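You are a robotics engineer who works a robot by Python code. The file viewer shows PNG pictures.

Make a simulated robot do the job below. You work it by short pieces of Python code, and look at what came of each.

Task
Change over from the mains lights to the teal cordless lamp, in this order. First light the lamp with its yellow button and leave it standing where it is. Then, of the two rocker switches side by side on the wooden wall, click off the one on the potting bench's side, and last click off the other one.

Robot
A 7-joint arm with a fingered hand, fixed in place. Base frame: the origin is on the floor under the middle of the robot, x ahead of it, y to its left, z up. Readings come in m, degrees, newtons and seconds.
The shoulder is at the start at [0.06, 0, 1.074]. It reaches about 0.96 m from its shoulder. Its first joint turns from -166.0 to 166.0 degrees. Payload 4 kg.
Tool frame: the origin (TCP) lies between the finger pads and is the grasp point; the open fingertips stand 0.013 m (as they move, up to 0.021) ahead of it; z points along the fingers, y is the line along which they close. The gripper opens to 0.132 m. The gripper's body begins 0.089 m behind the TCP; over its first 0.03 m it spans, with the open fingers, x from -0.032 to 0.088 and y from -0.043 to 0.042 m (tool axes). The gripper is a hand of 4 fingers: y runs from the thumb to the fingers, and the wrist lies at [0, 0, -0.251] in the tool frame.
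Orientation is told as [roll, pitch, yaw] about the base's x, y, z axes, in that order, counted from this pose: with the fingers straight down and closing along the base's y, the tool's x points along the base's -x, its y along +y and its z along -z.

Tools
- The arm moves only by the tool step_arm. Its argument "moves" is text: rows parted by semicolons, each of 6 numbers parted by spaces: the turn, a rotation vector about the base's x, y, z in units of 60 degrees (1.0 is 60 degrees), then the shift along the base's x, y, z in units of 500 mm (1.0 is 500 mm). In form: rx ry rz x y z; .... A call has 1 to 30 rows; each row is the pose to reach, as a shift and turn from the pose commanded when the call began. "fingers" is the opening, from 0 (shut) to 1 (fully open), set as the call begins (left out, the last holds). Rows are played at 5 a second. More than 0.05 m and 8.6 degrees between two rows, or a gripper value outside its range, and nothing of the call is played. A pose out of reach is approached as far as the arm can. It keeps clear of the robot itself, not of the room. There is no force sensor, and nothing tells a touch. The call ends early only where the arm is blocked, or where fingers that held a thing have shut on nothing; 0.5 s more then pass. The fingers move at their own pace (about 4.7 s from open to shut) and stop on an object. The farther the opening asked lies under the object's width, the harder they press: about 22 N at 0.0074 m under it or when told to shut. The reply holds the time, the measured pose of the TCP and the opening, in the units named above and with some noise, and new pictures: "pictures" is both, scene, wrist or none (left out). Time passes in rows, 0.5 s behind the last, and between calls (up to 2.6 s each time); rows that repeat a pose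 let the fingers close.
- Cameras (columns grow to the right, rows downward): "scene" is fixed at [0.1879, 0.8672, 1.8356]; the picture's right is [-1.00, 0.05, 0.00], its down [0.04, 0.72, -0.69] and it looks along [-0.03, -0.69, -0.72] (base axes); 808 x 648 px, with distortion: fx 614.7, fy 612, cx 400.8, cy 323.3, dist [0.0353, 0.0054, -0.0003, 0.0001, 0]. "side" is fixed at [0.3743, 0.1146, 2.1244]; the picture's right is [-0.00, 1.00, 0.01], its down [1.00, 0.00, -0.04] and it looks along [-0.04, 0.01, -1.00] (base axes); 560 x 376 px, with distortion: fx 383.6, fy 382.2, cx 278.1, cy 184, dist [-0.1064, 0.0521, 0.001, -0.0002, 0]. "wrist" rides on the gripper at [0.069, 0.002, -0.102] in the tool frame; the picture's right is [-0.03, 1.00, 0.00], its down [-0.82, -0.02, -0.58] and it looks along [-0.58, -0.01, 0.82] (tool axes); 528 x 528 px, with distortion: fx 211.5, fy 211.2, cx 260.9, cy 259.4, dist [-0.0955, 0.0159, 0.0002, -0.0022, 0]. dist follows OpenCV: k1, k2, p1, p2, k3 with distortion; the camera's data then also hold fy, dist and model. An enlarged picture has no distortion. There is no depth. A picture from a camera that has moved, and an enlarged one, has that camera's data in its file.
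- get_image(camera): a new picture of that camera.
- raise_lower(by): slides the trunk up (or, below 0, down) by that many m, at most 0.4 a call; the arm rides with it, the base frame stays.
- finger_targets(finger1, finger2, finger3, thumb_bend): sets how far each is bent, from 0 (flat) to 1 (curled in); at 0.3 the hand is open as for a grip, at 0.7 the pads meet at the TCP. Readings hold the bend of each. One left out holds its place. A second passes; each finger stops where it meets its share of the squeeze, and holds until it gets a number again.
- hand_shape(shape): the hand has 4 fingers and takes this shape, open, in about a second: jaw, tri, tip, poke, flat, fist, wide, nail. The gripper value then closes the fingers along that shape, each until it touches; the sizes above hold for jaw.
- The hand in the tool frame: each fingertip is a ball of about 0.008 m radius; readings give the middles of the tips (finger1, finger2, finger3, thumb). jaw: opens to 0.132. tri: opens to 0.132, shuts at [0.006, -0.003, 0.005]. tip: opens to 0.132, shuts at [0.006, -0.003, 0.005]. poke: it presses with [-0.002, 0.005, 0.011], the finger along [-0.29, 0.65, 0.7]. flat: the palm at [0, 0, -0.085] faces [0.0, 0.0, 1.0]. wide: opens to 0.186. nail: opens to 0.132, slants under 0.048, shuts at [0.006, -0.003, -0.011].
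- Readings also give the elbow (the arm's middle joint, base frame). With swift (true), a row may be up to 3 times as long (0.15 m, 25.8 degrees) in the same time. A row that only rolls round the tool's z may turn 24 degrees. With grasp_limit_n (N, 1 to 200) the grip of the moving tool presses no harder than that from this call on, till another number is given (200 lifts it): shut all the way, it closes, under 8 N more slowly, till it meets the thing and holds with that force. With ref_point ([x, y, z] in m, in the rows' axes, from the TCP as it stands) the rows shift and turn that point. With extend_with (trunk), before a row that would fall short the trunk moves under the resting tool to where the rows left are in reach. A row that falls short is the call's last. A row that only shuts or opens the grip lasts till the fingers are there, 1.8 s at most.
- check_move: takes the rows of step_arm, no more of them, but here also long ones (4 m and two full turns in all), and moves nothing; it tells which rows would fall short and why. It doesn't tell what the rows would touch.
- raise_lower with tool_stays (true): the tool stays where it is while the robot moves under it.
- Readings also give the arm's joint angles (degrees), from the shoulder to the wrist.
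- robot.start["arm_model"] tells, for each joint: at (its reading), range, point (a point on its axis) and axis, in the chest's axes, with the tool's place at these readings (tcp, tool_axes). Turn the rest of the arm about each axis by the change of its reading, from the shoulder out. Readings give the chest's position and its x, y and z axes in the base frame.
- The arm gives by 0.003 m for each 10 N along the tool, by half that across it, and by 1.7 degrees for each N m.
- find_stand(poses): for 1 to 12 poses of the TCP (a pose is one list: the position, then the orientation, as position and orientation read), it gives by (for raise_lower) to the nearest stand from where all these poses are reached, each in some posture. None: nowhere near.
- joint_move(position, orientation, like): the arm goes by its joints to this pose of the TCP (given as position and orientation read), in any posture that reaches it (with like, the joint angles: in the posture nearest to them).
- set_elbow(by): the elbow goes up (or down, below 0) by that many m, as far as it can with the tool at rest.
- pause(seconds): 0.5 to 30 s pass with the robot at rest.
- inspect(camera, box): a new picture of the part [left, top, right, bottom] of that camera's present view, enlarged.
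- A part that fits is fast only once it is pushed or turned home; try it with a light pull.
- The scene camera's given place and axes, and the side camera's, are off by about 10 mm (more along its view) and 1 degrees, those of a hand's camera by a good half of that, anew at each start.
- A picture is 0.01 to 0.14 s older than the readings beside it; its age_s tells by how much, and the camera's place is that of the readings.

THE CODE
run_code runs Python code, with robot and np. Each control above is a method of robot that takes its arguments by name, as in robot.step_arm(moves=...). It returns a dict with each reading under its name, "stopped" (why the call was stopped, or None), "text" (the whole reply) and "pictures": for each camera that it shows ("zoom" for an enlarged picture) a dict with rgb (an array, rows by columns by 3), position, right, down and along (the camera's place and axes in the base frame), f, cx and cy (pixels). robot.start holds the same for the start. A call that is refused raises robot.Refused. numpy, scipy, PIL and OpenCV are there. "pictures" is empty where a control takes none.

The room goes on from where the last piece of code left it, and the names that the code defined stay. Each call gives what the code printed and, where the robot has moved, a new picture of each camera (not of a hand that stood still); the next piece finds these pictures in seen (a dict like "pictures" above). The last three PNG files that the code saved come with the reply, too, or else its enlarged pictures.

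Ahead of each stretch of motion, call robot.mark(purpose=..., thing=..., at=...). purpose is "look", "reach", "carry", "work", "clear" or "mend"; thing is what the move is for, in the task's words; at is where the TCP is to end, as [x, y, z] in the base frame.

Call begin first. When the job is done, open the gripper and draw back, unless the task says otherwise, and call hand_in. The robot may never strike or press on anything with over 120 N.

Request:
begin()

```text
The code runs in /workdir/runs/start0.
clock: 0.0
position: [0.4161, -0.0541, 1.2854]
orientation: [0.1, 0.1, 0.0]
grip_width: 0.1319
shape: jaw
bend: [0.3, 0.3, 0.3, 0.3]
fingertips: [[0.0182, 0.0737, 0.0047], [-0.0182, 0.0735, 0.0048], [-0.0173, -0.0741, 0.005], [0.0187, -0.0731, 0.0051]]
joint angles: [17.8, 0.4, 9.2, 79.9, -0.1, 99.7, -98.6]
elbow: [0.1015, -0.0065, 1.4449]
trunk travel left (down, up): [-0.519, 0.071]
chest position: [0.0004, -0.001, 1.0745]
chest axes: [[1.0, 0.0004, -0.0001], [-0.0004, 1.0, 0.0], [0.0001, 0.0, 1.0]]
at 0 s; pictures: scene, wrist, side
```

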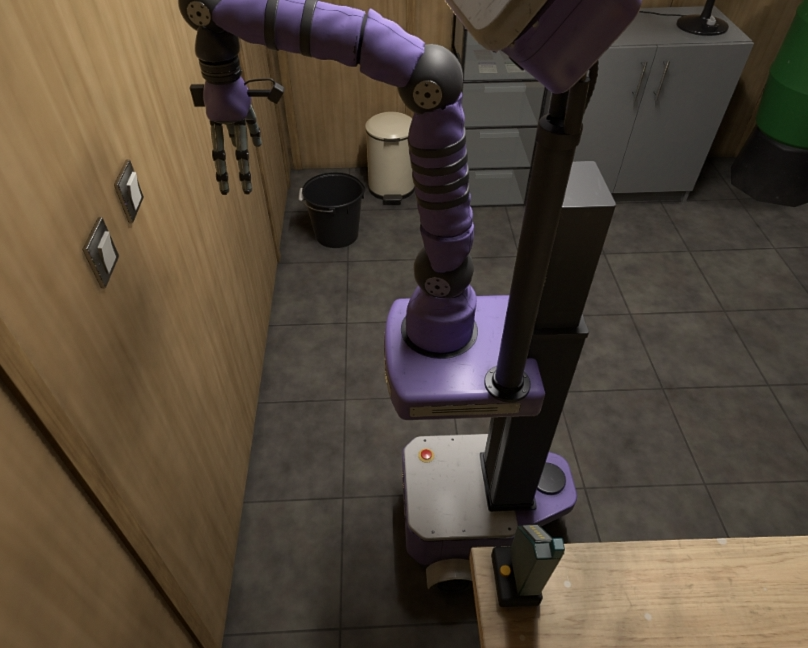

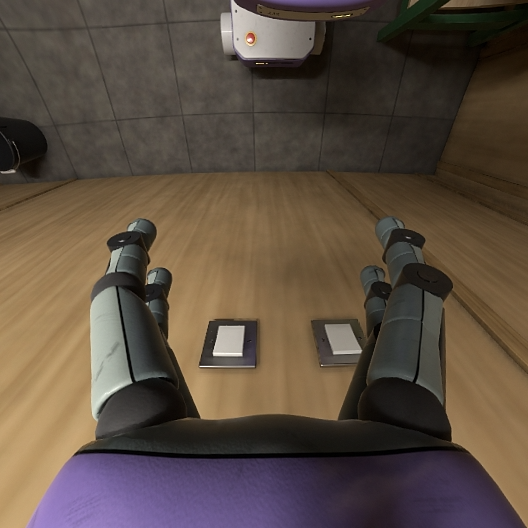

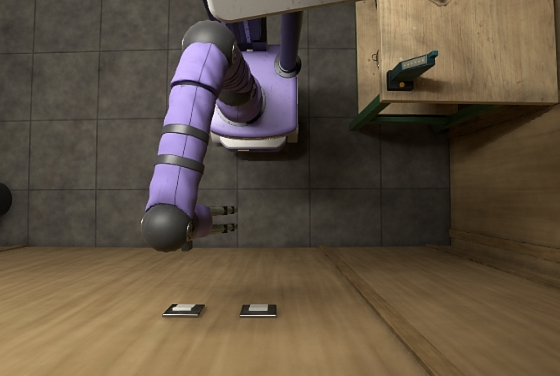

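```python
import pprint
s=robot.start
print(s.keys())
pprint.pprint(s['arm_model'])
for k,v in s['pictures'].items():
    print(k,{a:b for a,b in v.items() if a!='rgb'})
from PIL import Image
def zoom(cam,box,name):
    r=robot.inspect(camera=cam,box=box)
    p=r['pictures']['zoom']
    Image.fromarray(p['rgb']).save(name+'.png')
    print(name,p['rgb'].shape,{a:b for a,b in p.items() if a!='rgb'})
    return p
z1=zoom('scene',[470,505,590,625],'z1')
z2=zoom('side',[370,35,450,115],'z2')
z3=zoom('scene',[60,150,200,300],'z3')
```

```text
dict_keys(['stopped', 'text', 'clock', 'position', 'orientation', 'grip_width', 'shape', 'bend', 'fingertips', 'joint angles', 'elbow', 'trunk travel left (down, up)', 'chest position', 'chest axes', 'pictures', 'arm_model'])
{'at': [17.81, 0.39, 9.21, 79.94, -0.05, 99.67, -98.6],
 'axis': [[0.0001, 0.0, -1.0],
          [0.3059, 0.9521, 0.0001],
          [0.0064, -0.0021, 1.0],
          [0.1496, 0.9887, 0.0011],
          [0.9746, -0.1476, 0.1682],
          [0.1497, 0.9887, 0.0002],
          [0.0002, 0.0002, -1.0]],
 'point': [[0.0599, 0.0, -0.1654],
           [0.0599, 0.0, 0.0002],
           [0.0606, -0.0003, 0.1111],
           [0.0993, -0.0064, 0.3696],
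           [0.1961, -0.0211, 0.4243],
           [0.4151, -0.0543, 0.4621],
           [0.4151, -0.0543, 0.3921]],
 'range': [[-164.0, 164.0],
           [-84.0, 118.0],
           [-147.0, 147.0],
           [2.0, 147.0],
           [-164.0, 164.0],
           [-115.0, 115.0],
           [-172.0, 172.0]],
 'slides': [False, False, False, False, False, False, False],
 'tcp': [0.4151, -0.0543, 0.2108],
 'tool_axes': [[-1.0, 0.0002, -0.0002],
               [0.0002, 1.0, 0.0002],
               [0.0002, 0.0002, -1.0]]}
scene {'position': array([0.1879, 0.8672, 1.8356]), 'right': array([-0.9988,  0.0489,  0.    ]), 'down': array([ 0.0354,  0.7223, -0.6907]), 'along': array([-0.0338, -0.6899, -0.7231]), 'f': 614.7, 'cx': 400.8, 'cy': 323.3, 'fy': 612.0, 'dist': array([ 0.0353,  0.0054, -0.0003,  0.0001,  0.    ]), 'model': 'radial', 'age_s': 0.11}
wrist {'position': array([ 0.3463, -0.0541,  1.3856]), 'right': array([0.025 , 0.9997, 0.0013]), 'down': array([ 0.8164, -0.0211,  0.5771]), 'along': array([ 0.5769, -0.0133, -0.8167]), 'f': 211.5, 'cx': 260.9, 'cy': 259.4, 'fy': 211.2, 'dist': array([-0.0955,  0.0159,  0.0002, -0.0022,  0.    ]), 'model': 'radial', 'age_s': 0.106}
side {'position': array([0.3743, 0.1146, 2.1244]), 'right': array([-4.000e-04,  9.999e-01,  1.450e-02]), 'down': array([ 0.9992,  0.001 , -0.0403]), 'along': array([-0.0404,  0.0145, -0.9991]), 'f': 383.6, 'cx': 278.1, 'cy': 184.0, 'fy': 382.2, 'dist': array([-0.1064,  0.0521,  0.001 , -0.0002,  0.    ]), 'model': 'radial', 'age_s': 0.13}
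z1 (648, 808, 3) {'position': array([0.1879, 0.8672, 1.8356]), 'right': array([-0.9988,  0.0489,  0.    ]), 'down': array([ 0.0354,  0.7223, -0.6907]), 'along': array([-0.0338, -0.6899, -0.7231]), 'f': 3344.0, 'cx': -294.0, 'cy': -986.7, 'age_s': 0.11}
z2 (375, 560, 3) {'position': array([0.3743, 0.1146, 2.1244]), 'right': array([-4.000e-04,  9.999e-01,  1.450e-02]), 'down': array([ 0.9992,  0.001 , -0.0403]), 'along': array([-0.0404,  0.0145, -0.9991]), 'f': 1694.7, 'cx': -318.1, 'cy': 684.5, 'age_s': 0.13}
z3 (648, 808, 3) {'position': array([0.1879, 0.8672, 1.8356]), 'right': array([-0.9988,  0.0489,  0.    ]), 'down': array([ 0.0354,  0.7223, -0.6907]), 'along': array([-0.0338, -0.6899, -0.7231]), 'f': 2659.1, 'cx': 1564.5, 'cy': 747.6, 'age_s': 0.11}
at 0 s; pictures: z1.png, z2.png, z3.png
```

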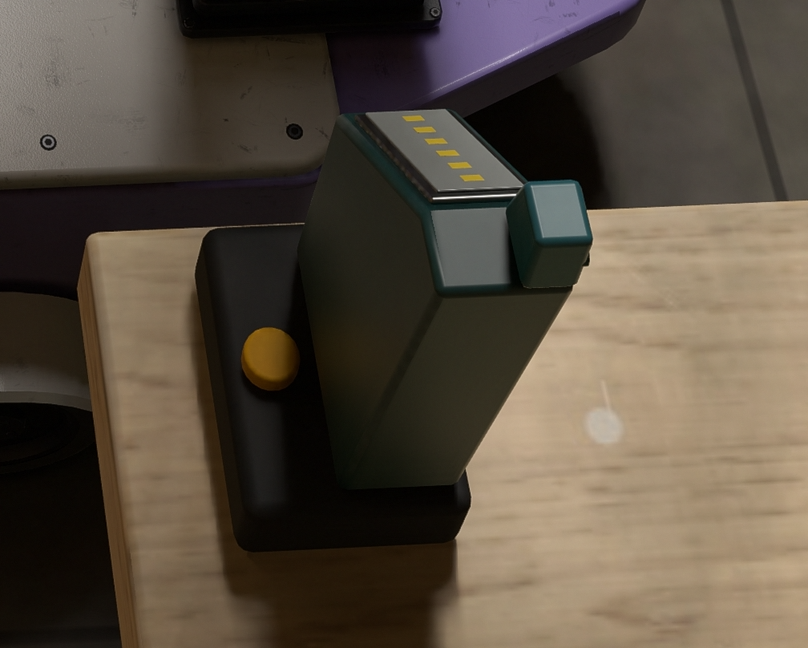

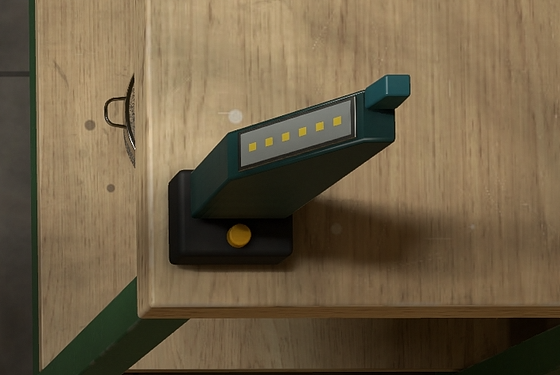

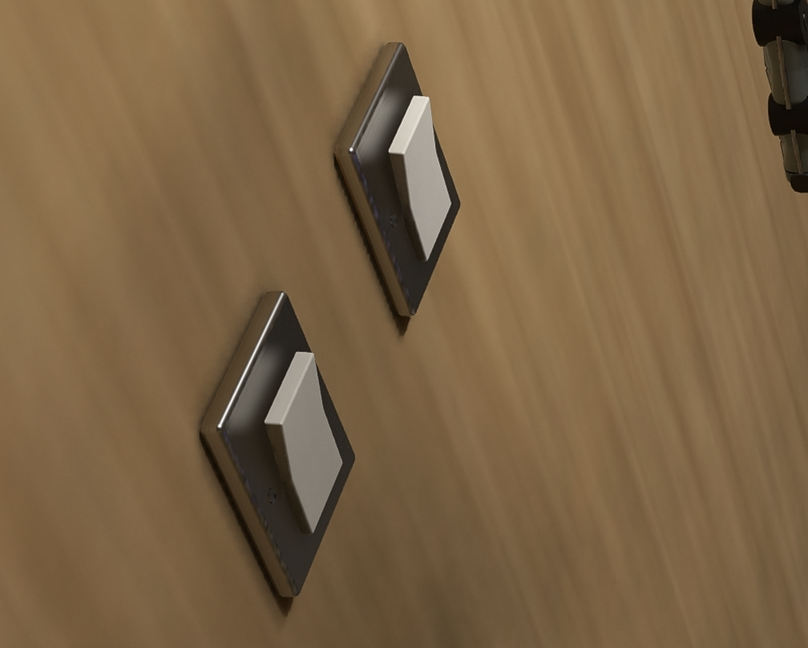

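```python
z4=zoom('side',[155,275,290,345],'z4')
z5=zoom('wrist',[185,300,275,390],'z5')
z6=zoom('wrist',[295,300,385,390],'z6')
```

```text
z4 (375, 560, 3) {'position': array([0.3743, 0.1146, 2.1244]), 'right': array([-4.000e-04,  9.999e-01,  1.450e-02]), 'down': array([ 0.9992,  0.001 , -0.0403]), 'along': array([-0.0404,  0.0145, -0.9991]), 'f': 1552.2, 'cx': 511.1, 'cy': -333.5, 'age_s': 0.13}
z5 (528, 528, 3) {'position': array([ 0.3463, -0.0541,  1.3856]), 'right': array([0.025 , 0.9997, 0.0013]), 'down': array([ 0.8164, -0.0211,  0.5771]), 'along': array([ 0.5769, -0.0133, -0.8167]), 'f': 1158.6, 'cx': 440.7, 'cy': -223.5, 'age_s': 0.106}
z6 (528, 528, 3) {'position': array([ 0.3463, -0.0541,  1.3856]), 'right': array([0.025 , 0.9997, 0.0013]), 'down': array([ 0.8164, -0.0211,  0.5771]), 'along': array([ 0.5769, -0.0133, -0.8167]), 'f': 1116.8, 'cx': -181.0, 'cy': -216.0, 'age_s': 0.106}
at 0 s; pictures: z4.png, z5.png, z6.png
```

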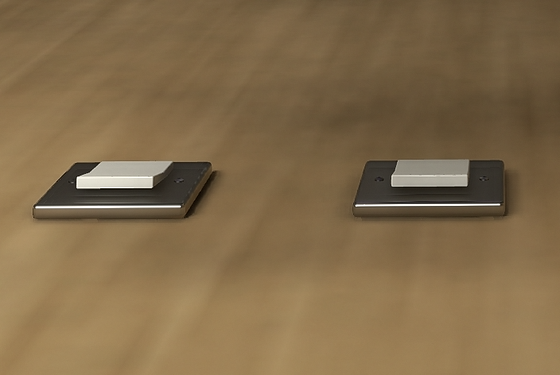

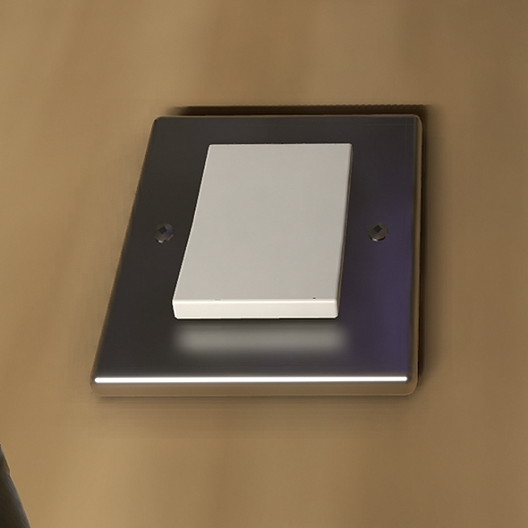

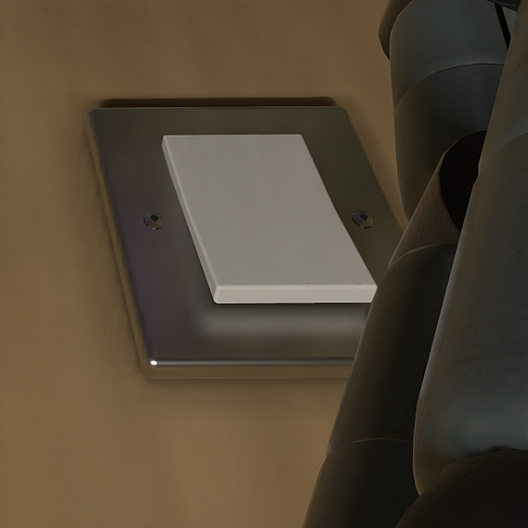

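```python
import cv2
from scipy.spatial.transform import Rotation as Rot
from scipy.optimize import least_squares
np.set_printoptions(precision=4,suppress=True,linewidth=150)
def ray(p,uv):
    fy=p.get('fy',p['f'])
    if 'dist' in p:
        K=np.array([[p['f'],0,p['cx']],[0,fy,p['cy']],[0,0,1]])
        xy=cv2.undistortPointsIter(np.array([[uv]],float),K,np.array(p['dist']),None,None,(3,100,1e-9))[0,0]
    else: xy=[(uv[0]-p['cx'])/p['f'],(uv[1]-p['cy'])/fy]
    d=xy[0]*p['right']+xy[1]*p['down']+p['along']
    return np.array(p['position']),d/np.linalg.norm(d)
def tri(rs):
    A=np.zeros((3,3));b=np.zeros(3)
    for o,d in rs:
        M=np.eye(3)-np.outer(d,d);A+=M;b+=M@o
    X=np.linalg.solve(A,b)
    return X,np.array([np.linalg.norm(np.cross(X-o,d)) for o,d in rs])
F={
'R_tm':[('w',z5,(173,299)),('d',z4,(77,177)),('s',z3,(429,97))],
'R_tp':[('w',z5,(338,299)),('d',z4,(153,177)),('s',z3,(402,154))],
'R_bm':[('w',z5,(209,145)),('d',z4,(100,162)),('s',z3,(451,204))],
'R_bp':[('w',z5,(351,144)),('d',z4,(172,162)),('s',z3,(427,260))],
'L_tm':[('w',z6,(216,286)),('d',z4,(392,174)),('s',z3,(314,353))],
'L_tp':[('w',z6,(377,286)),('d',z4,(468,174)),('s',z3,(281,424))],
'L_bm':[('w',z6,(163,136)),('d',z4,(397,160)),('s',z3,(342,462))],
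'L_bp':[('w',z6,(301,135)),('d',z4,(469,160)),('s',z3,(312,532))],
'Rpl_tp':[('w',z5,(408,379)),('d',z4,(182,207)),('s',z3,(352,150))],
'Rpl_tm':[('w',z5,(95,380)),('d',z4,(35,207)),('s',z3,(399,44))],
'Lpl_tm':[('w',z6,(153,363)),('d',z4,(355,205)),('s',z3,(282,293))],
'Lpl_tp':[('d',z4,(501,205)),('s',z3,(220,430))],
'btn':[('s',z1,(269,356)),('d',z2,(240,236))],
'led1':[('s',z1,(413,118)),('d',z2,(252,147))],
'led6':[('s',z1,(472,178)),('d',z2,(337,121))],
'hook':[('s',z1,(560,210)),('d',z2,(398,86))],
'benchc':[('s',z1,(90,235)),('d',z2,(147,308))],
'base_fm':[('s',z1,(208,232)),('d',z2,(178,257))],
'base_fp':[('s',z1,(242,510)),('d',z2,(291,257))],
'body_top_fm':[('s',z1,(340,116)),('d',z2,(229,176))],
'body_top_fp':[('s',z1,(440,294)),('d',z2,(394,141))],
'body_bot_fp':[('s',z1,(340,487)),('d',z2,(291,217))],
}
for k,v in F.items():
    X,e=tri([ray(p,uv) for c,p,uv in v]);print(k,X,e)
def BA(F,sig,verbose=True):
    cams=list(sig.keys());keys=list(F.keys())
    obs=[]
    for i,k in enumerate(keys):
        for c,p,uv in F[k]:
            o,d=ray(p,uv);Rc=np.array([p['right'],p['down'],p['along']]).T
            obs.append((i,cams.index(c),o,d,Rc,max(1.5/p['f'],0.0007)))
    x0=np.concatenate([np.zeros(6*len(cams))]+[tri([ray(p,uv) for c,p,uv in F[k]])[0] for k in keys])
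    n=6*len(cams)
    def res(x):
        r=[]
        for j,c in enumerate(cams):
            r+=list(x[6*j:6*j+3]/sig[c][0])+list(x[6*j+3:6*j+6]/np.radians(sig[c][1]))
        for i,j,o,d,Rc,sg in obs:
            X=x[n+3*i:n+3*i+3]
            o2=o+Rc@x[6*j:6*j+3];d2=Rot.from_rotvec(Rc@x[6*j+3:6*j+6]).apply(d)
            v=X-o2;v/=np.linalg.norm(v)
            r+=list((v-d2)/sg)
        return np.array(r)
    so=least_squares(res,x0,loss='soft_l1',f_scale=2.5)
    C=np.linalg.inv(so.jac.T@so.jac);sd=np.sqrt(np.diag(C))
    out={}
    for j,c in enumerate(cams):
        if verbose:print(c,so.x[6*j:6*j+3],np.degrees(so.x[6*j+3:6*j+6]))
    rr=res(so.x)[n:].reshape(-1,3)
    for i,k in enumerate(keys):
        out[k]=so.x[n+3*i:n+3*i+3]
        if verbose:print(k,out[k],sd[n+3*i:n+3*i+3],[round(float(np.linalg.norm(rr[m])),1) for m,ob in enumerate(obs) if ob[0]==i])
    return out,{c:so.x[6*j:6*j+6] for j,c in enumerate(cams)}
SIG={'s':(np.array([.006,.006,.01]),.6),'d':(np.array([.006,.006,.01]),.6),'w':(np.array([.003,.003,.005]),.35)}
P,cal=BA(F,SIG)
z7=zoom('scene',[180,90,290,205],'z7')
z8=zoom('side',[180,185,260,255],'z8')
z9=zoom('wrist',[205,0,335,80],'z9')
```

```text
R_tm [ 0.625  -0.126   1.2178] [0.0042 0.0078 0.0075]
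R_tp [ 0.6255 -0.0832  1.218 ] [0.0047 0.008  0.0075]
R_bm [ 0.6318 -0.1261  1.1646] [0.0048 0.0074 0.0076]
R_bp [ 0.6317 -0.0832  1.1653] [0.0051 0.008  0.0077]
L_tm [0.6255 0.0508 1.2187] [0.0074 0.0096 0.0084]
L_tp [0.6259 0.0939 1.2192] [0.0078 0.0101 0.0088]
L_bm [0.6323 0.051  1.1658] [0.0072 0.0092 0.0083]
L_bp [0.6323 0.0937 1.1665] [0.0077 0.0101 0.0087]
Rpl_tp [ 0.6372 -0.0646  1.2326] [0.0054 0.0094 0.0085]
Rpl_tm [ 0.6376 -0.1454  1.2318] [0.004  0.0076 0.0073]
Lpl_tm [0.6379 0.0317 1.2329] [0.0064 0.0094 0.0085]
Lpl_tp [0.6336 0.1192 1.2376] [0.0088 0.0088]
btn [0.018  0.5223 0.958 ] [0.0052 0.0052]
led1 [-0.0118  0.4998  1.0466] [0.0061 0.0061]
led6 [-0.0114  0.5363  1.0929] [0.0063 0.0063]
hook [-0.0202  0.5596  1.1268] [0.0061 0.0061]
benchc [0.0561 0.4692 0.9145] [0.0038 0.0038]
base_fm [0.0277 0.4828 0.9443] [0.004 0.004]
base_fp [0.031  0.5596 0.9538] [0.0048 0.0048]
body_top_fm [0.002  0.4904 1.0298] [0.0066 0.0066]
body_top_fp [0.0043 0.5672 1.1033] [0.0059 0.0059]
body_bot_fp [0.0056 0.5573 0.9607] [0.0055 0.0055]
s [-0.0022 -0.0012 -0.0191] [-0.0972 -0.1779 -0.1395]
d [-0.0047  0.0006  0.0172] [-0.4161 -0.4427  0.2431]
w [ 0.0004 -0.0005 -0.0013] [ 0.0106 -0.0805 -0.2712]
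R_tm [ 0.6335 -0.1313  1.2158] [0.0059 0.004  0.0056] [0.1, 0.2, 0.3]
R_tp [ 0.6337 -0.0876  1.2163] [0.0057 0.0036 0.0054] [0.3, 0.4, 0.4]
R_bm [ 0.6408 -0.1318  1.1615] [0.006  0.0041 0.0062] [0.2, 0.4, 0.3]
R_bp [ 0.6403 -0.0882  1.1623] [0.0058 0.0038 0.0059] [0.3, 0.5, 0.2]
L_tm [0.6327 0.0472 1.2175] [0.0053 0.0034 0.005 ] [0.4, 0.5, 0.2]
L_tp [0.6328 0.0903 1.2179] [0.0052 0.0034 0.005 ] [0.3, 0.5, 0.1]
L_bm [0.6399 0.0472 1.1635] [0.0054 0.0035 0.0055] [0.2, 0.5, 0.2]
L_bp [0.6396 0.0901 1.1641] [0.0054 0.0035 0.0054] [0.2, 0.2, 0.2]
Rpl_tp [ 0.6453 -0.069   1.2314] [0.0057 0.0035 0.0052] [0.2, 0.9, 0.7]
Rpl_tm [ 0.6462 -0.1508  1.2304] [0.0061 0.0042 0.0055] [0.3, 0.6, 0.6]
Lpl_tm [0.6451 0.0284 1.232 ] [0.0054 0.0033 0.005 ] [0.3, 0.5, 0.1]
Lpl_tp [0.6453 0.1091 1.231 ] [0.0053 0.0035 0.0049] [0.7, 0.6]
btn [0.0178 0.5155 0.9179] [0.0059 0.0071 0.0091] [0.1, 0.2]
led1 [-0.0126  0.492   1.0125] [0.0057 0.0068 0.008 ] [0.2, 0.3]
led6 [-0.0128  0.5295  1.0589] [0.0057 0.0069 0.0076] [0.1, 0.1]
hook [-0.0226  0.5533  1.0932] [0.0057 0.0071 0.0074] [0.4, 0.8]
benchc [0.0577 0.4607 0.8755] [0.0056 0.0068 0.0093] [0.2, 0.3]
base_fm [0.028  0.4746 0.9062] [0.0057 0.0068 0.0091] [0.6, 0.9]
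base_fp [0.0307 0.5541 0.9111] [0.0059 0.0074 0.0092] [0.0, 0.0]
body_top_fm [0.0022 0.4824 0.9953] [0.0056 0.0067 0.0081] [0.9, 1.5]
body_top_fp [0.0029 0.5613 1.0678] [0.0056 0.0071 0.0076] [0.0, 0.1]
body_bot_fp [0.0044 0.5518 0.9184] [0.006  0.0074 0.0092] [0.1, 0.2]
z7 (648, 808, 3) {'position': array([0.1879, 0.8672, 1.8356]), 'right': array([-0.9988,  0.0489,  0.    ]), 'down': array([ 0.0354,  0.7223, -0.6907]), 'along': array([-0.0338, -0.6899, -0.7231]), 'f': 3470.4, 'cx': 1334.1, 'cy': 1314.3, 'age_s': 0.11}
z8 (375, 560, 3) {'position': array([0.3743, 0.1146, 2.1244]), 'right': array([-0.0004,  0.9999,  0.0145]), 'down': array([ 0.9992,  0.001 , -0.0403]), 'along': array([-0.0404,  0.0145, -0.9991]), 'f': 2028.2, 'cx': 589.6, 'cy': -5.1, 'age_s': 0.13}
z9 (528, 528, 3) {'position': array([ 0.3463, -0.0541,  1.3856]), 'right': array([0.025 , 0.9997, 0.0013]), 'down': array([ 0.8164, -0.0211,  0.5771]), 'along': array([ 0.5769, -0.0133, -0.8167]), 'f': 744.8, 'cx': 222.0, 'cy': 1124.5, 'age_s': 0.106}
at 0 s; pictures: z7.png, z8.png, z9.png
```

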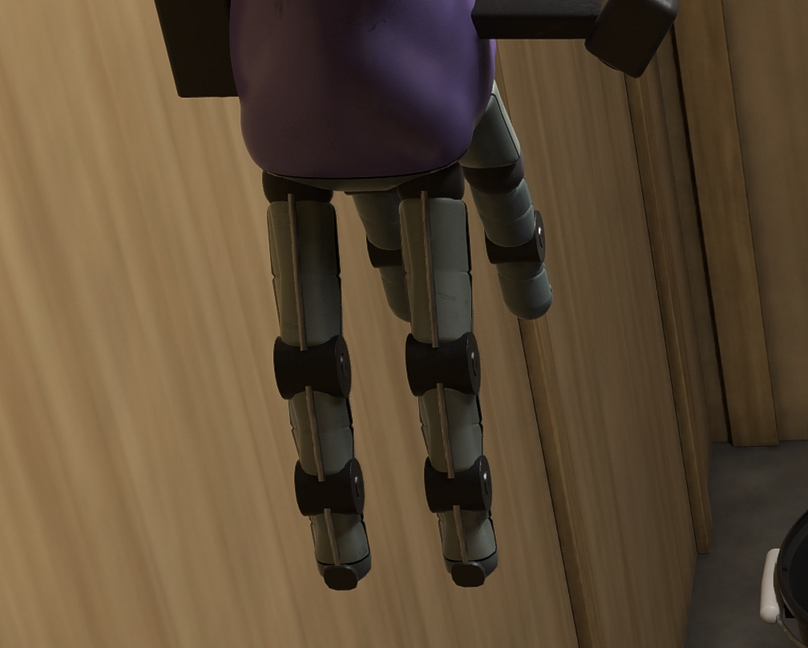

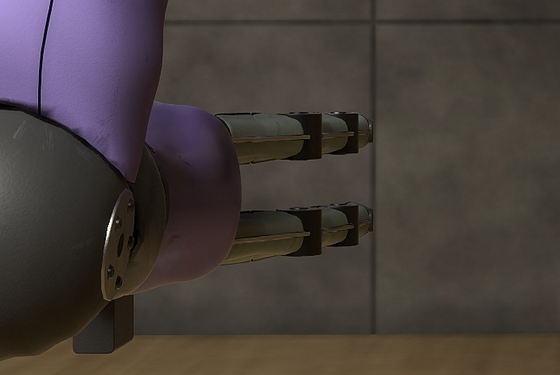

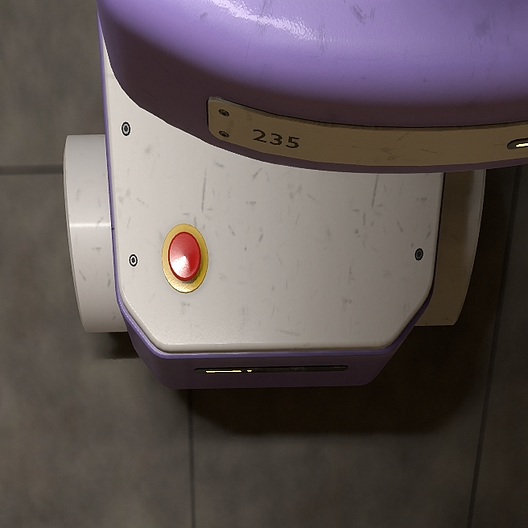

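```python
def corr(p,c):
    Rc=np.array([p['right'],p['down'],p['along']]).T
    q=dict(p);q['position']=np.array(p['position'])+Rc@c[:3]
    R2=Rot.from_rotvec(Rc@c[3:]).as_matrix()@Rc
    q['right'],q['down'],q['along']=R2.T
    return q
def proj(p,X):
    X=np.atleast_2d(X)-p['position']
    z=X@p['along'];x=X@p['right']/z;y=X@p['down']/z
    if 'dist' in p:
        k1,k2,p1,p2,k3=p['dist'];r2=x*x+y*y;g=1+k1*r2+k2*r2**2+k3*r2**3
        x,y=x*g+2*p1*x*y+p2*(r2+2*x*x),y*g+p1*(r2+2*y*y)+2*p2*x*y
    return np.c_[p['f']*x+p['cx'],p.get('fy',p['f'])*y+p['cy']]
names={'s':'scene','d':'side','w':'wrist'}
avg={}
for c,nm in names.items():
    ims=[robot.get_image(camera=nm)['pictures'][nm] for i in range(4)]
    p=dict(ims[0]);p['rgb']=np.mean([i['rgb'] for i in ims],0).astype(np.float32);avg[c]=p
    print(c,[i['position'] for i in ims])
xs=np.arange(-0.9,0.7,0.002);ys=np.arange(-1.4,1.0,0.002)
XX,YY=np.meshgrid(xs,ys,indexing='ij')
for c in names:
    q=corr(avg[c],cal[c]);uv=proj(q,np.c_[XX.ravel(),YY.ravel(),0*XX.ravel()]).astype(np.float32)
    im=cv2.remap(avg[c]['rgb'],uv[:,0].reshape(XX.shape),uv[:,1].reshape(XX.shape),cv2.INTER_CUBIC)
    Image.fromarray(np.clip(im*2.2,0,255).astype(np.uint8)).save('fl_%s.png'%c)
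```

```text
s [array([0.1879, 0.8672, 1.8356]), array([0.1879, 0.8672, 1.8356]), array([0.1879, 0.8672, 1.8356]), array([0.1879, 0.8672, 1.8356])]
d [array([0.3743, 0.1146, 2.1244]), array([0.3743, 0.1146, 2.1244]), array([0.3743, 0.1146, 2.1244]), array([0.3743, 0.1146, 2.1244])]
w [array([ 0.3463, -0.0541,  1.3856]), array([ 0.3463, -0.0541,  1.3856]), array([ 0.3463, -0.0541,  1.3856]), array([ 0.3463, -0.0541,  1.3856])]
at 0 s; pictures: fl_s.png, fl_d.png, fl_w.png
```

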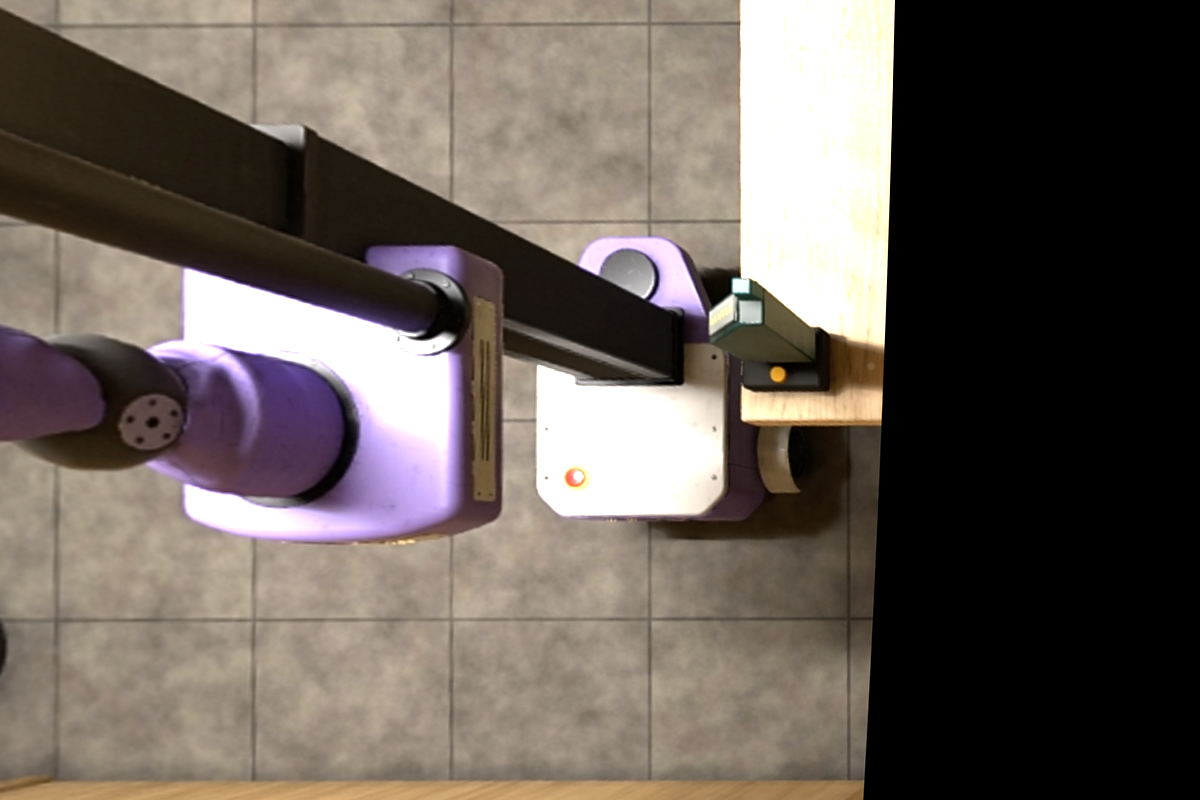

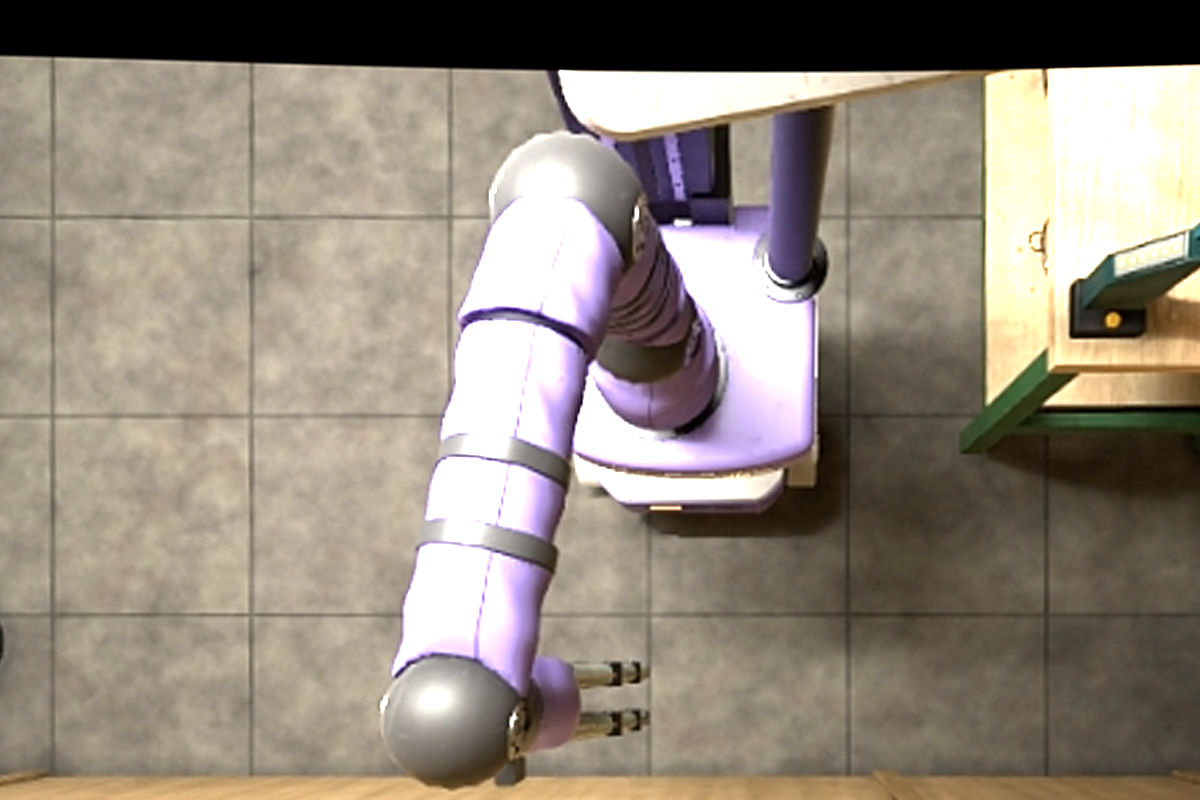

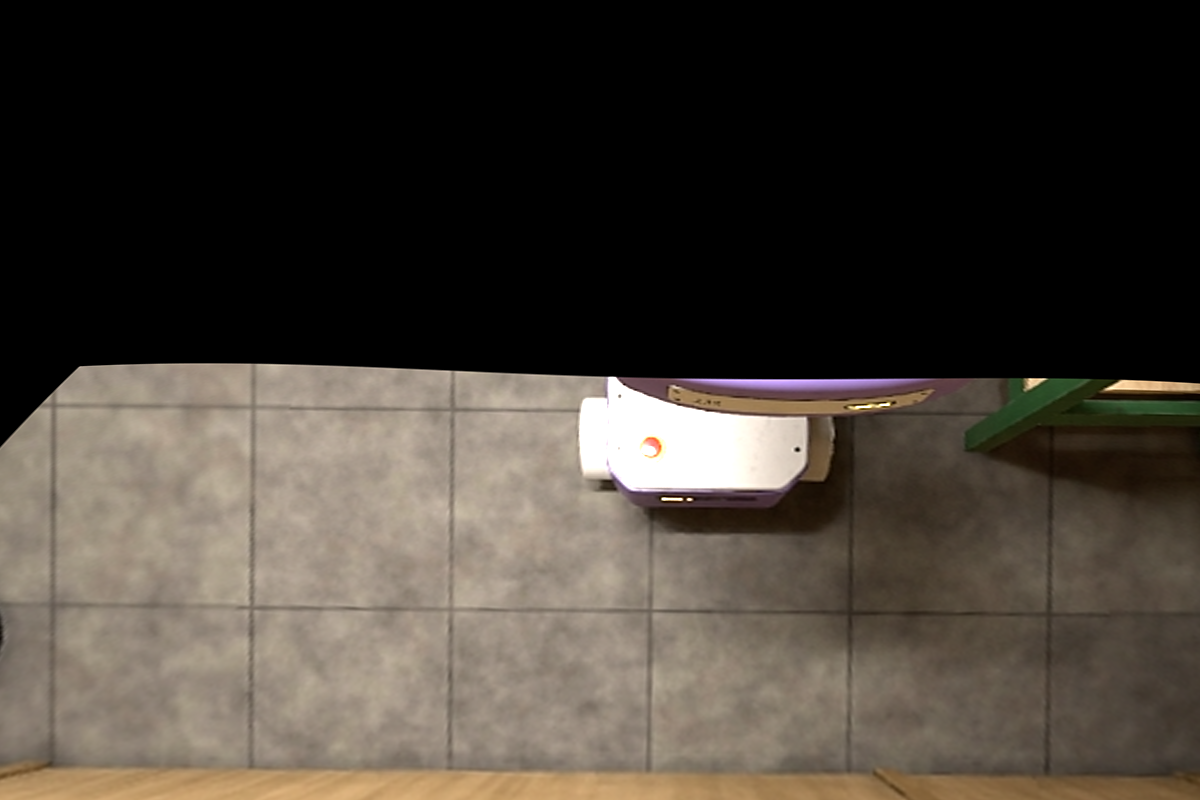

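```python
from scipy.ndimage import gaussian_filter1d
def refine(im,u,v):
    g=im.astype(float).mean(2)
    W=16
    a=gaussian_filter1d(g[v-W:v+W+1,u-10:u+11].mean(0),1.2);b=gaussian_filter1d(g[v-10:v+11,u-W:u+W+1].mean(1),1.2)
    def pk(a):
        i=np.argmin(a[1:-1])+1;return i-10+0.5*(a[i-1]-a[i+1])/(a[i-1]-2*a[i]+a[i+1])
    return u+pk(a),v+pk(b)
gp={'s':[(256,25),(453,24),(650,23),(650,220),(57,620),(254,620),(452,619),(650,619)],
'd':[(53,217),(251,217),(450,216),(848,216),(52,416),(251,415),(848,414),(52,614),(251,614),(649,615),(848,615),(1047,615)],
'w':[(252,407),(452,409),(52,603),(252,605),(451,607),(650,610),(850,612),(1050,614)]}
G=[]
for c in gp:
    im=np.array(Image.open('fl_%s.png'%c));q=corr(avg[c],cal[c])
    for u,v in gp[c]:
        uu,vv=refine(im,u,v);X=np.array([-0.9+0.002*vv,-1.4+0.002*uu,0])
        G.append((c,avg[c],tuple(proj(q,X)[0]),round((v-415)/199),round((u-650)/199)))
F['estop']=[('w',z9,(184,256)),('s',avg['s'],(426.3,454.5))]
def toolR(o): return Rot.from_euler('xyz',o,degrees=True).as_matrix()@np.diag([-1,1,-1])
R0=toolR(s['orientation']);p0=np.array([0.4156,-0.0545,1.2854])
tips=np.array(s['fingertips'])@R0.T+p0
print(tips)
for c,z in (('s',z7),('d',z8),('w',avg['w'])):
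    print(c,proj(corr(z,cal[c]),tips))
z10=zoom('wrist',[100,200,200,300],'z10')
z11=zoom('wrist',[340,200,440,300],'z11')
for z in (z10,z11): print(proj(z,tips))
```

```text
[[ 0.3974  0.0192  1.2809]
 [ 0.4338  0.019   1.2807]
 [ 0.4329 -0.1286  1.2802]
 [ 0.3969 -0.1276  1.2802]]
s [[482.978  539.3319]
 [355.7279 542.7359]
 [428.3784 278.1825]
 [542.3286 277.2066]]
d [[352.7101 119.9739]
 [352.2337 209.7619]
 [-11.7264 208.922 ]
 [ -8.679  120.043 ]]
w [[391.265  225.3449]
 [373.3755 274.7657]
 [152.259  276.7591]
 [134.7143 228.5326]]
z10 (528, 528, 3) {'position': array([ 0.3463, -0.0541,  1.3856]), 'right': array([0.025 , 0.9997, 0.0013]), 'down': array([ 0.8164, -0.0211,  0.5771]), 'along': array([ 0.5769, -0.0133, -0.8167]), 'f': 1022.3, 'cx': 823.9, 'cy': 312.8, 'age_s': 0.106}
z11 (528, 528, 3) {'position': array([ 0.3463, -0.0541,  1.3856]), 'right': array([0.025 , 0.9997, 0.0013]), 'down': array([ 0.8164, -0.0211,  0.5771]), 'along': array([ 0.5769, -0.0133, -0.8167]), 'f': 972.9, 'cx': -370.0, 'cy': 311.6, 'age_s': 0.106}
[[1491.0906  130.9991]
 [1392.1415  383.4807]
 [ 283.3113  398.3326]
 [ 187.675   154.7548]]
[[ 264.9503  138.5842]
 [ 170.7827  378.8652]
 [-884.4662  392.9994]
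 [-975.4811  161.1919]]
at 0 s; pictures: z10.png, z11.png
```

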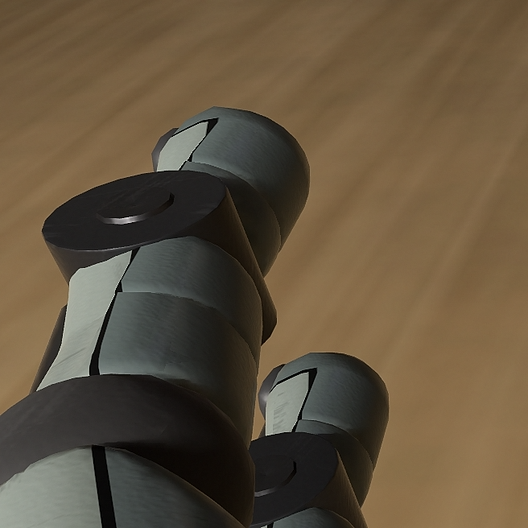

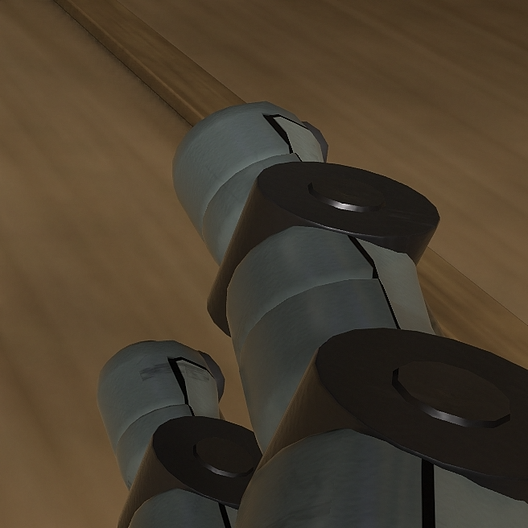

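```python
K=[('w',z10,(237,179),tips[3],0.001),('w',z10,(326,412),tips[2],0.001),('w',z11,(247,172),tips[0],0.001),('w',z11,(158,400),tips[1],0.001),
('s',z7,(471,556),tips[0],0.001),('s',z7,(343,559),tips[1],0.001),('s',z7,(527,295),tips[3],0.001),('s',z7,(411,297),tips[2],0.001),
('d',z8,(354,130),tips[0],0.001),('d',z8,(354,220),tips[1],0.001)]
def BA2(F,G,K,sig,verbose=True):
    cams=list(sig.keys());keys=list(F.keys())
    poses={}
    def pre(c,p,uv):
        o,d=ray(p,uv);Rc=np.array([p['right'],p['down'],p['along']]).T
        m=-1
        if c=='w': m=poses.setdefault(tuple(np.round(o,4)),len(poses))
        return (cams.index(c),o,d,Rc,m)
    obs=[(i,pre(c,p,uv),max((1.5 if 'dist' not in p else .5)/p['f'],0.0007)) for i,k in enumerate(keys) for c,p,uv in F[k]]
    og=[(pre(c,p,uv),a,b,0.4/p['f']) for c,p,uv,a,b in G]
    ok=[(pre(c,p,uv),X,sg) for c,p,uv,X,sg in K]
    n0=6*len(cams);n1=n0+4;n=n1+6*len(poses)
    x0=np.concatenate([np.zeros(n0),[-0.07,-0.1,0.398,0],np.zeros(6*len(poses))]+[tri([ray(p,uv) for c,p,uv in F[k]])[0] for k in keys])
    def od(x,ob):
        j,o,d,Rc,m=ob;c=x[6*j:6*j+6]
        if m>=0:c=c+x[n1+6*m:n1+6*m+6]
        w=Rc@c[3:];d2=d+np.cross(w,d)+0.5*np.cross(w,np.cross(w,d))
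        return o+Rc@c[:3],d2
    def res(x):
        r=[]
        for i,ob,sg in obs:
            o,d=od(x,ob);v=x[n+3*i:n+3*i+3]-o;r+=list((v/np.linalg.norm(v)-d)/sg)
        gx,gy,gs,ga=x[n0:n1]
        for ob,a,b,sg in og:
            o,d=od(x,ob);v=np.array([gx+gs*(a-ga*b),gy+gs*(b+ga*a),0])-o;r+=list((v/np.linalg.norm(v)-d)/sg)
        for ob,X,sg in ok:
            o,d=od(x,ob);r+=list(np.cross(X-o,d)/sg)
        for j,c in enumerate(cams):
            r+=list(x[6*j:6*j+3]/sig[c][0])+list(x[6*j+3:6*j+6]/np.radians(sig[c][1]))
        for m in range(len(poses)):
            r+=list(x[n1+6*m:n1+6*m+3]/0.0006)+list(x[n1+6*m+3:n1+6*m+6]/np.radians(0.1))
        return np.array(r)
    so=least_squares(res,x0,loss='soft_l1',f_scale=2.5,x_scale=0.01,max_nfev=30)
    C=np.linalg.inv(so.jac.T@so.jac);sd=np.sqrt(np.diag(C))
    out={};rr=np.linalg.norm(res(so.x).reshape(-1,3),axis=1)
    for j,c in enumerate(cams): print(c,so.x[6*j:6*j+3],np.degrees(so.x[6*j+3:6*j+6]))
    print('grid',so.x[n0:n1],np.round(rr[len(obs):len(obs)+len(og)],1),'known',np.round(rr[len(obs)+len(og):len(obs)+len(og)+len(ok)],1))
    for i,k in enumerate(keys):
        out[k]=so.x[n+3*i:n+3*i+3]
        print(k,out[k],sd[n+3*i:n+3*i+3],[round(float(rr[m]),1) for m,ob in enumerate(obs) if ob[0]==i])
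    return out,{c:so.x[6*j:6*j+6] for j,c in enumerate(cams)}
import time;t=time.time()
P,cal=BA2(F,G,K,SIG);print(time.time()-t)
```

```text
s [-0.0061  0.0016 -0.0303] [0.1453 0.3562 0.0272]
d [-0.0027 -0.0042  0.0099] [-0.4223 -0.5344  0.5206]
w [-0.002  -0.0031 -0.0067] [-0.2944 -0.0435 -0.4531]
grid [-0.0758 -0.1034  0.3996 -0.0053] [0.6 0.4 0.3 0.1 0.4 0.6 0.7 0.9 0.2 0.3 0.2 0.1 0.1 0.2 0.3 0.2 0.2 0.2 0.8 0.6 0.7 0.1 0.4 0.1 0.2 0.2 0.4 0.2] known [0.5 0.7 0.3 0.5 0.4 0.4 0.1 0.8 0.7 0.2]
R_tm [ 0.6285 -0.1328  1.221 ] [0.0013 0.001  0.001 ] [0.1, 0.3, 0.3]
R_tp [ 0.6291 -0.0893  1.221 ] [0.0012 0.0009 0.001 ] [0.3, 0.3, 0.3]
R_bm [ 0.6355 -0.1333  1.167 ] [0.0013 0.001  0.0012] [0.4, 0.5, 0.9]
R_bp [ 0.6355 -0.0899  1.1673] [0.0012 0.001  0.0011] [0.2, 0.5, 0.5]
L_tm [0.6292 0.046  1.2212] [0.0011 0.0009 0.0009] [0.3, 0.6, 0.2]
L_tp [0.6295 0.0894 1.2214] [0.0011 0.001  0.0009] [0.2, 0.5, 0.4]
L_bm [0.6362 0.0458 1.1672] [0.0011 0.001  0.0011] [0.2, 0.3, 0.2]
L_bp [0.6362 0.0889 1.1675] [0.0012 0.001  0.001 ] [0.3, 0.2, 0.3]
Rpl_tp [ 0.6409 -0.0706  1.2359] [0.0012 0.0009 0.0009] [0.2, 1.0, 0.8]
Rpl_tm [ 0.6411 -0.1523  1.2357] [0.0013 0.0011 0.001 ] [0.1, 0.2, 0.2]
Lpl_tm [0.6414 0.0271 1.2358] [0.0011 0.0009 0.0009] [0.3, 0.4, 0.3]
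Lpl_tp [0.6422 0.1083 1.2348] [0.0013 0.0013 0.0015] [0.4, 0.4]
btn [0.0129 0.5194 0.9176] [0.0025 0.0026 0.0027] [0.0, 0.0]
led1 [-0.0177  0.4961  1.0129] [0.0025 0.0026 0.0024] [0.1, 0.1]
led6 [-0.0175  0.534   1.0593] [0.0026 0.0026 0.0023] [0.1, 0.2]
hook [-0.0272  0.5581  1.0935] [0.0026 0.0027 0.0023] [0.3, 0.5]
benchc [0.0527 0.4639 0.8755] [0.0023 0.0025 0.0027] [0.4, 0.7]
base_fm [0.0229 0.4782 0.9062] [0.0024 0.0026 0.0026] [0.8, 1.3]
base_fp [0.0261 0.5582 0.9105] [0.0026 0.0027 0.0027] [0.0, 0.1]
body_top_fm [-0.0029  0.4863  0.9956] [0.0024 0.0026 0.0024] [0.8, 1.3]
body_top_fp [-0.0014  0.566   1.068 ] [0.0026 0.0027 0.0023] [0.1, 0.2]
body_bot_fp [-0.0004  0.5561  0.9178] [0.0026 0.0027 0.0027] [0.0, 0.1]
estop [ 0.0597 -0.0946  0.2578] [0.0025 0.0033 0.0053] [0.3, 0.2]
8.270182847976685
at 0 s; pictures: none, as the robot has not moved
```

```python
robot.mark(purpose='reach',thing="the teal lamp's yellow button",at=[0.013,0.519,0.93])
r=robot.hand_shape(shape='poke');print(r['text'])
za=zoom('scene',[170,70,300,205],'za')
zb=zoom('wrist',[100,150,430,480],'zb')
```

```text
clock: 1.6
position: [0.4161, -0.0541, 1.2854]
orientation: [0.1, 0.1, 0.0]
grip_width: 0.0
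shape: poke
bend: [0.78, 0.81, 0.81, 0.32]
fingertips: [[0.0176, 0.0126, -0.0276], [-0.0181, 0.0096, -0.0308], [-0.0183, -0.0101, -0.0305], [0.002, 0.0018, 0.0045]]
joint angles: [17.8, 0.4, 9.2, 79.9, -0.1, 99.7, -98.6]
elbow: [0.1015, -0.0065, 1.4449]
trunk travel left (down, up): [-0.519, 0.071]
chest position: [0.0004, -0.001, 1.0745]
chest axes: [[1.0, 0.0004, -0.0001], [-0.0004, 1.0, 0.0], [0.0001, 0.0, 1.0]]
za (648, 808, 3) {'position': array([0.1879, 0.8672, 1.8356]), 'right': array([-0.9988,  0.0489,  0.    ]), 'down': array([ 0.0354,  0.7223, -0.6907]), 'along': array([-0.0338, -0.6899, -0.7231]), 'f': 2958.9, 'cx': 1196.9, 'cy': 1215.7, 'age_s': 0.106}
zb (528, 528, 3) {'position': array([ 0.3464, -0.0541,  1.3857]), 'right': array([0.0249, 0.9997, 0.0014]), 'down': array([ 0.8164, -0.0211,  0.5771]), 'along': array([ 0.5769, -0.0133, -0.8167]), 'f': 292.8, 'cx': 253.8, 'cy': 169.5, 'age_s': 0.102}
at 2 s; pictures: scene, wrist, side, za.png, zb.png
```

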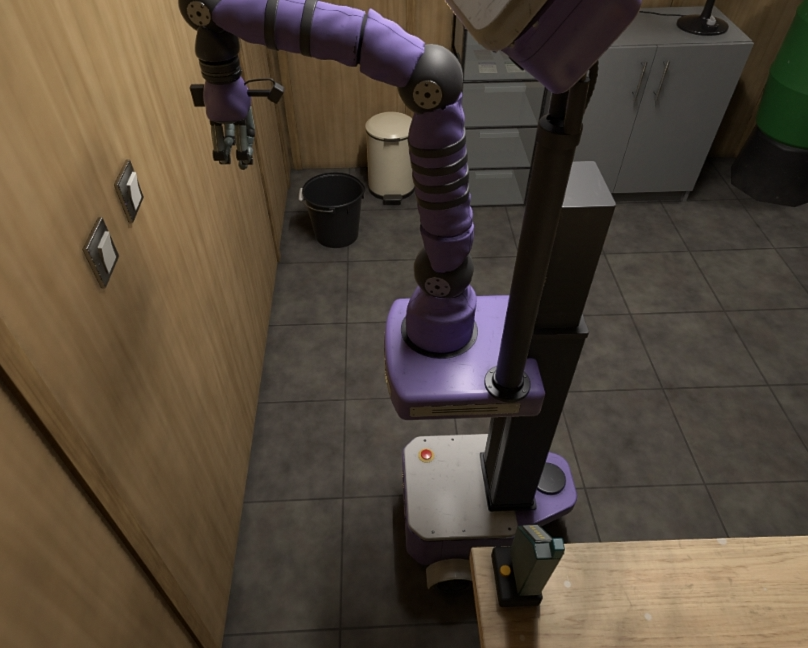

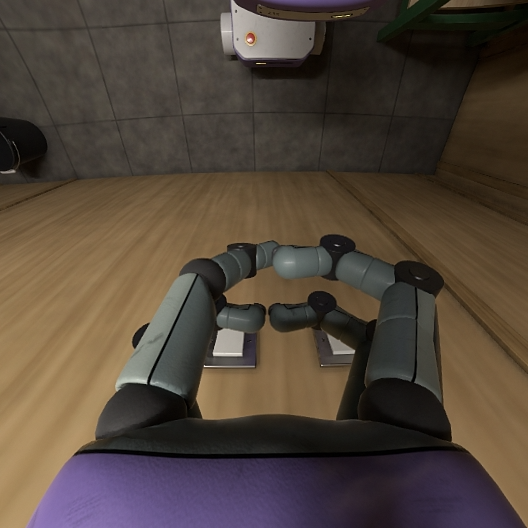

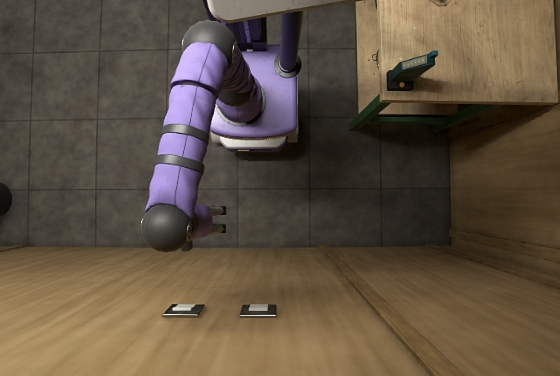

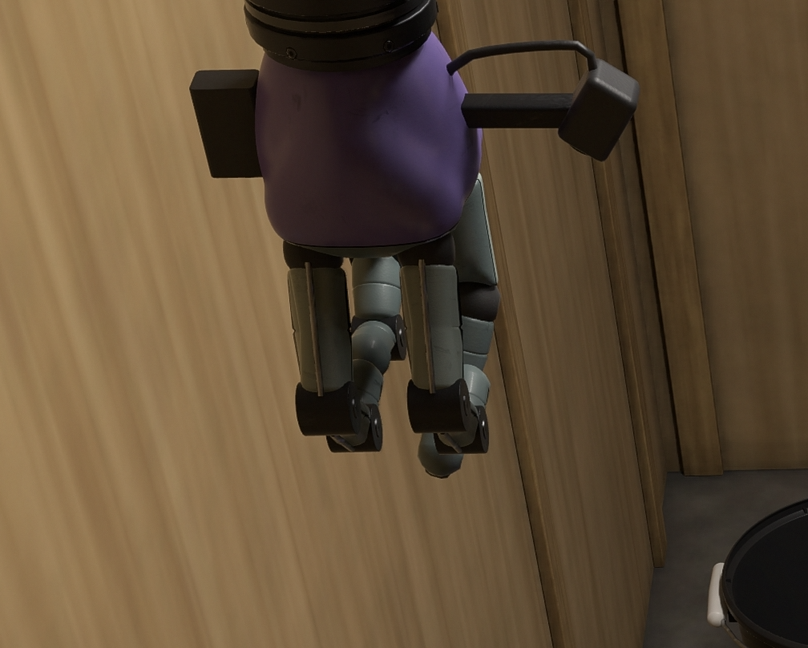

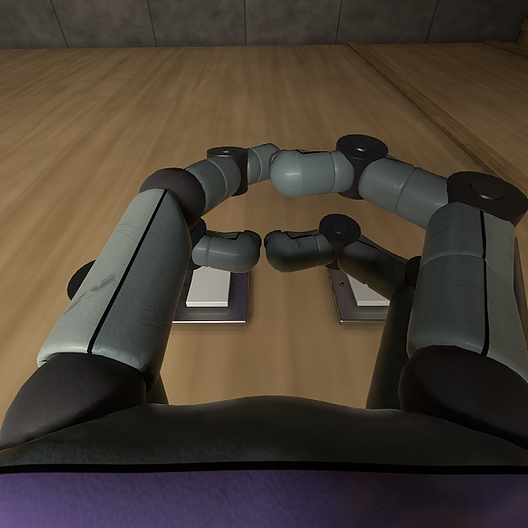

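```python
def T(*a): return tri([ray(corr(p,cal[c]),uv) for c,p,uv in a])
for nm,a,b in [('f1pip',(467,402),(487,187)),('f1dip',(485,428),(362,146)),('f2dip',(378,428),(340,224))]:
    X,e=T(('s',za,a),('w',zb,b));print(nm,R0.T@(X-p0),e)
for nm,b,x in [('thdip',(227,151),0.018),('thpip',(165,170),0.027),('f3pip',(80,272),-0.007)]:
    o,d=ray(corr(zb,cal['w']),b);o=R0.T@(o-p0);d=R0.T@d;print(nm,o+d*(x-o[0])/d[0])
g=robot.get_image(camera='side');print(g['text'])
zc=zoom('wrist',[190,215,330,345],'zc')
zd=zoom('scene',[200,110,270,180],'zd')
```

```text
f1pip [ 0.0281  0.0555 -0.0472] [0.0008 0.0008]
f1dip [ 0.0268  0.0318 -0.0235] [0.0002 0.0002]
f2dip [-0.0095  0.0303 -0.0233] [0.0007 0.0007]
thdip [ 0.018  -0.0129 -0.011 ]
thpip [ 0.027  -0.0282 -0.0354]
f3pip [-0.007  -0.0607 -0.0452]
taken
zc (528, 528, 3) {'position': array([ 0.3464, -0.0541,  1.3857]), 'right': array([0.0249, 0.9997, 0.0014]), 'down': array([ 0.8164, -0.0211,  0.5771]), 'along': array([ 0.5769, -0.0133, -0.8167]), 'f': 777.1, 'cx': 266.4, 'cy': 185.0, 'age_s': 0.102}
zd (648, 808, 3) {'position': array([0.1879, 0.8672, 1.8356]), 'right': array([-0.9988,  0.0489,  0.    ]), 'down': array([ 0.0354,  0.7223, -0.6907]), 'along': array([-0.0338, -0.6899, -0.7231]), 'f': 5700.2, 'cx': 1932.7, 'cy': 1974.2, 'age_s': 0.106}
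at 2 s; pictures: zc.png, zd.png
```

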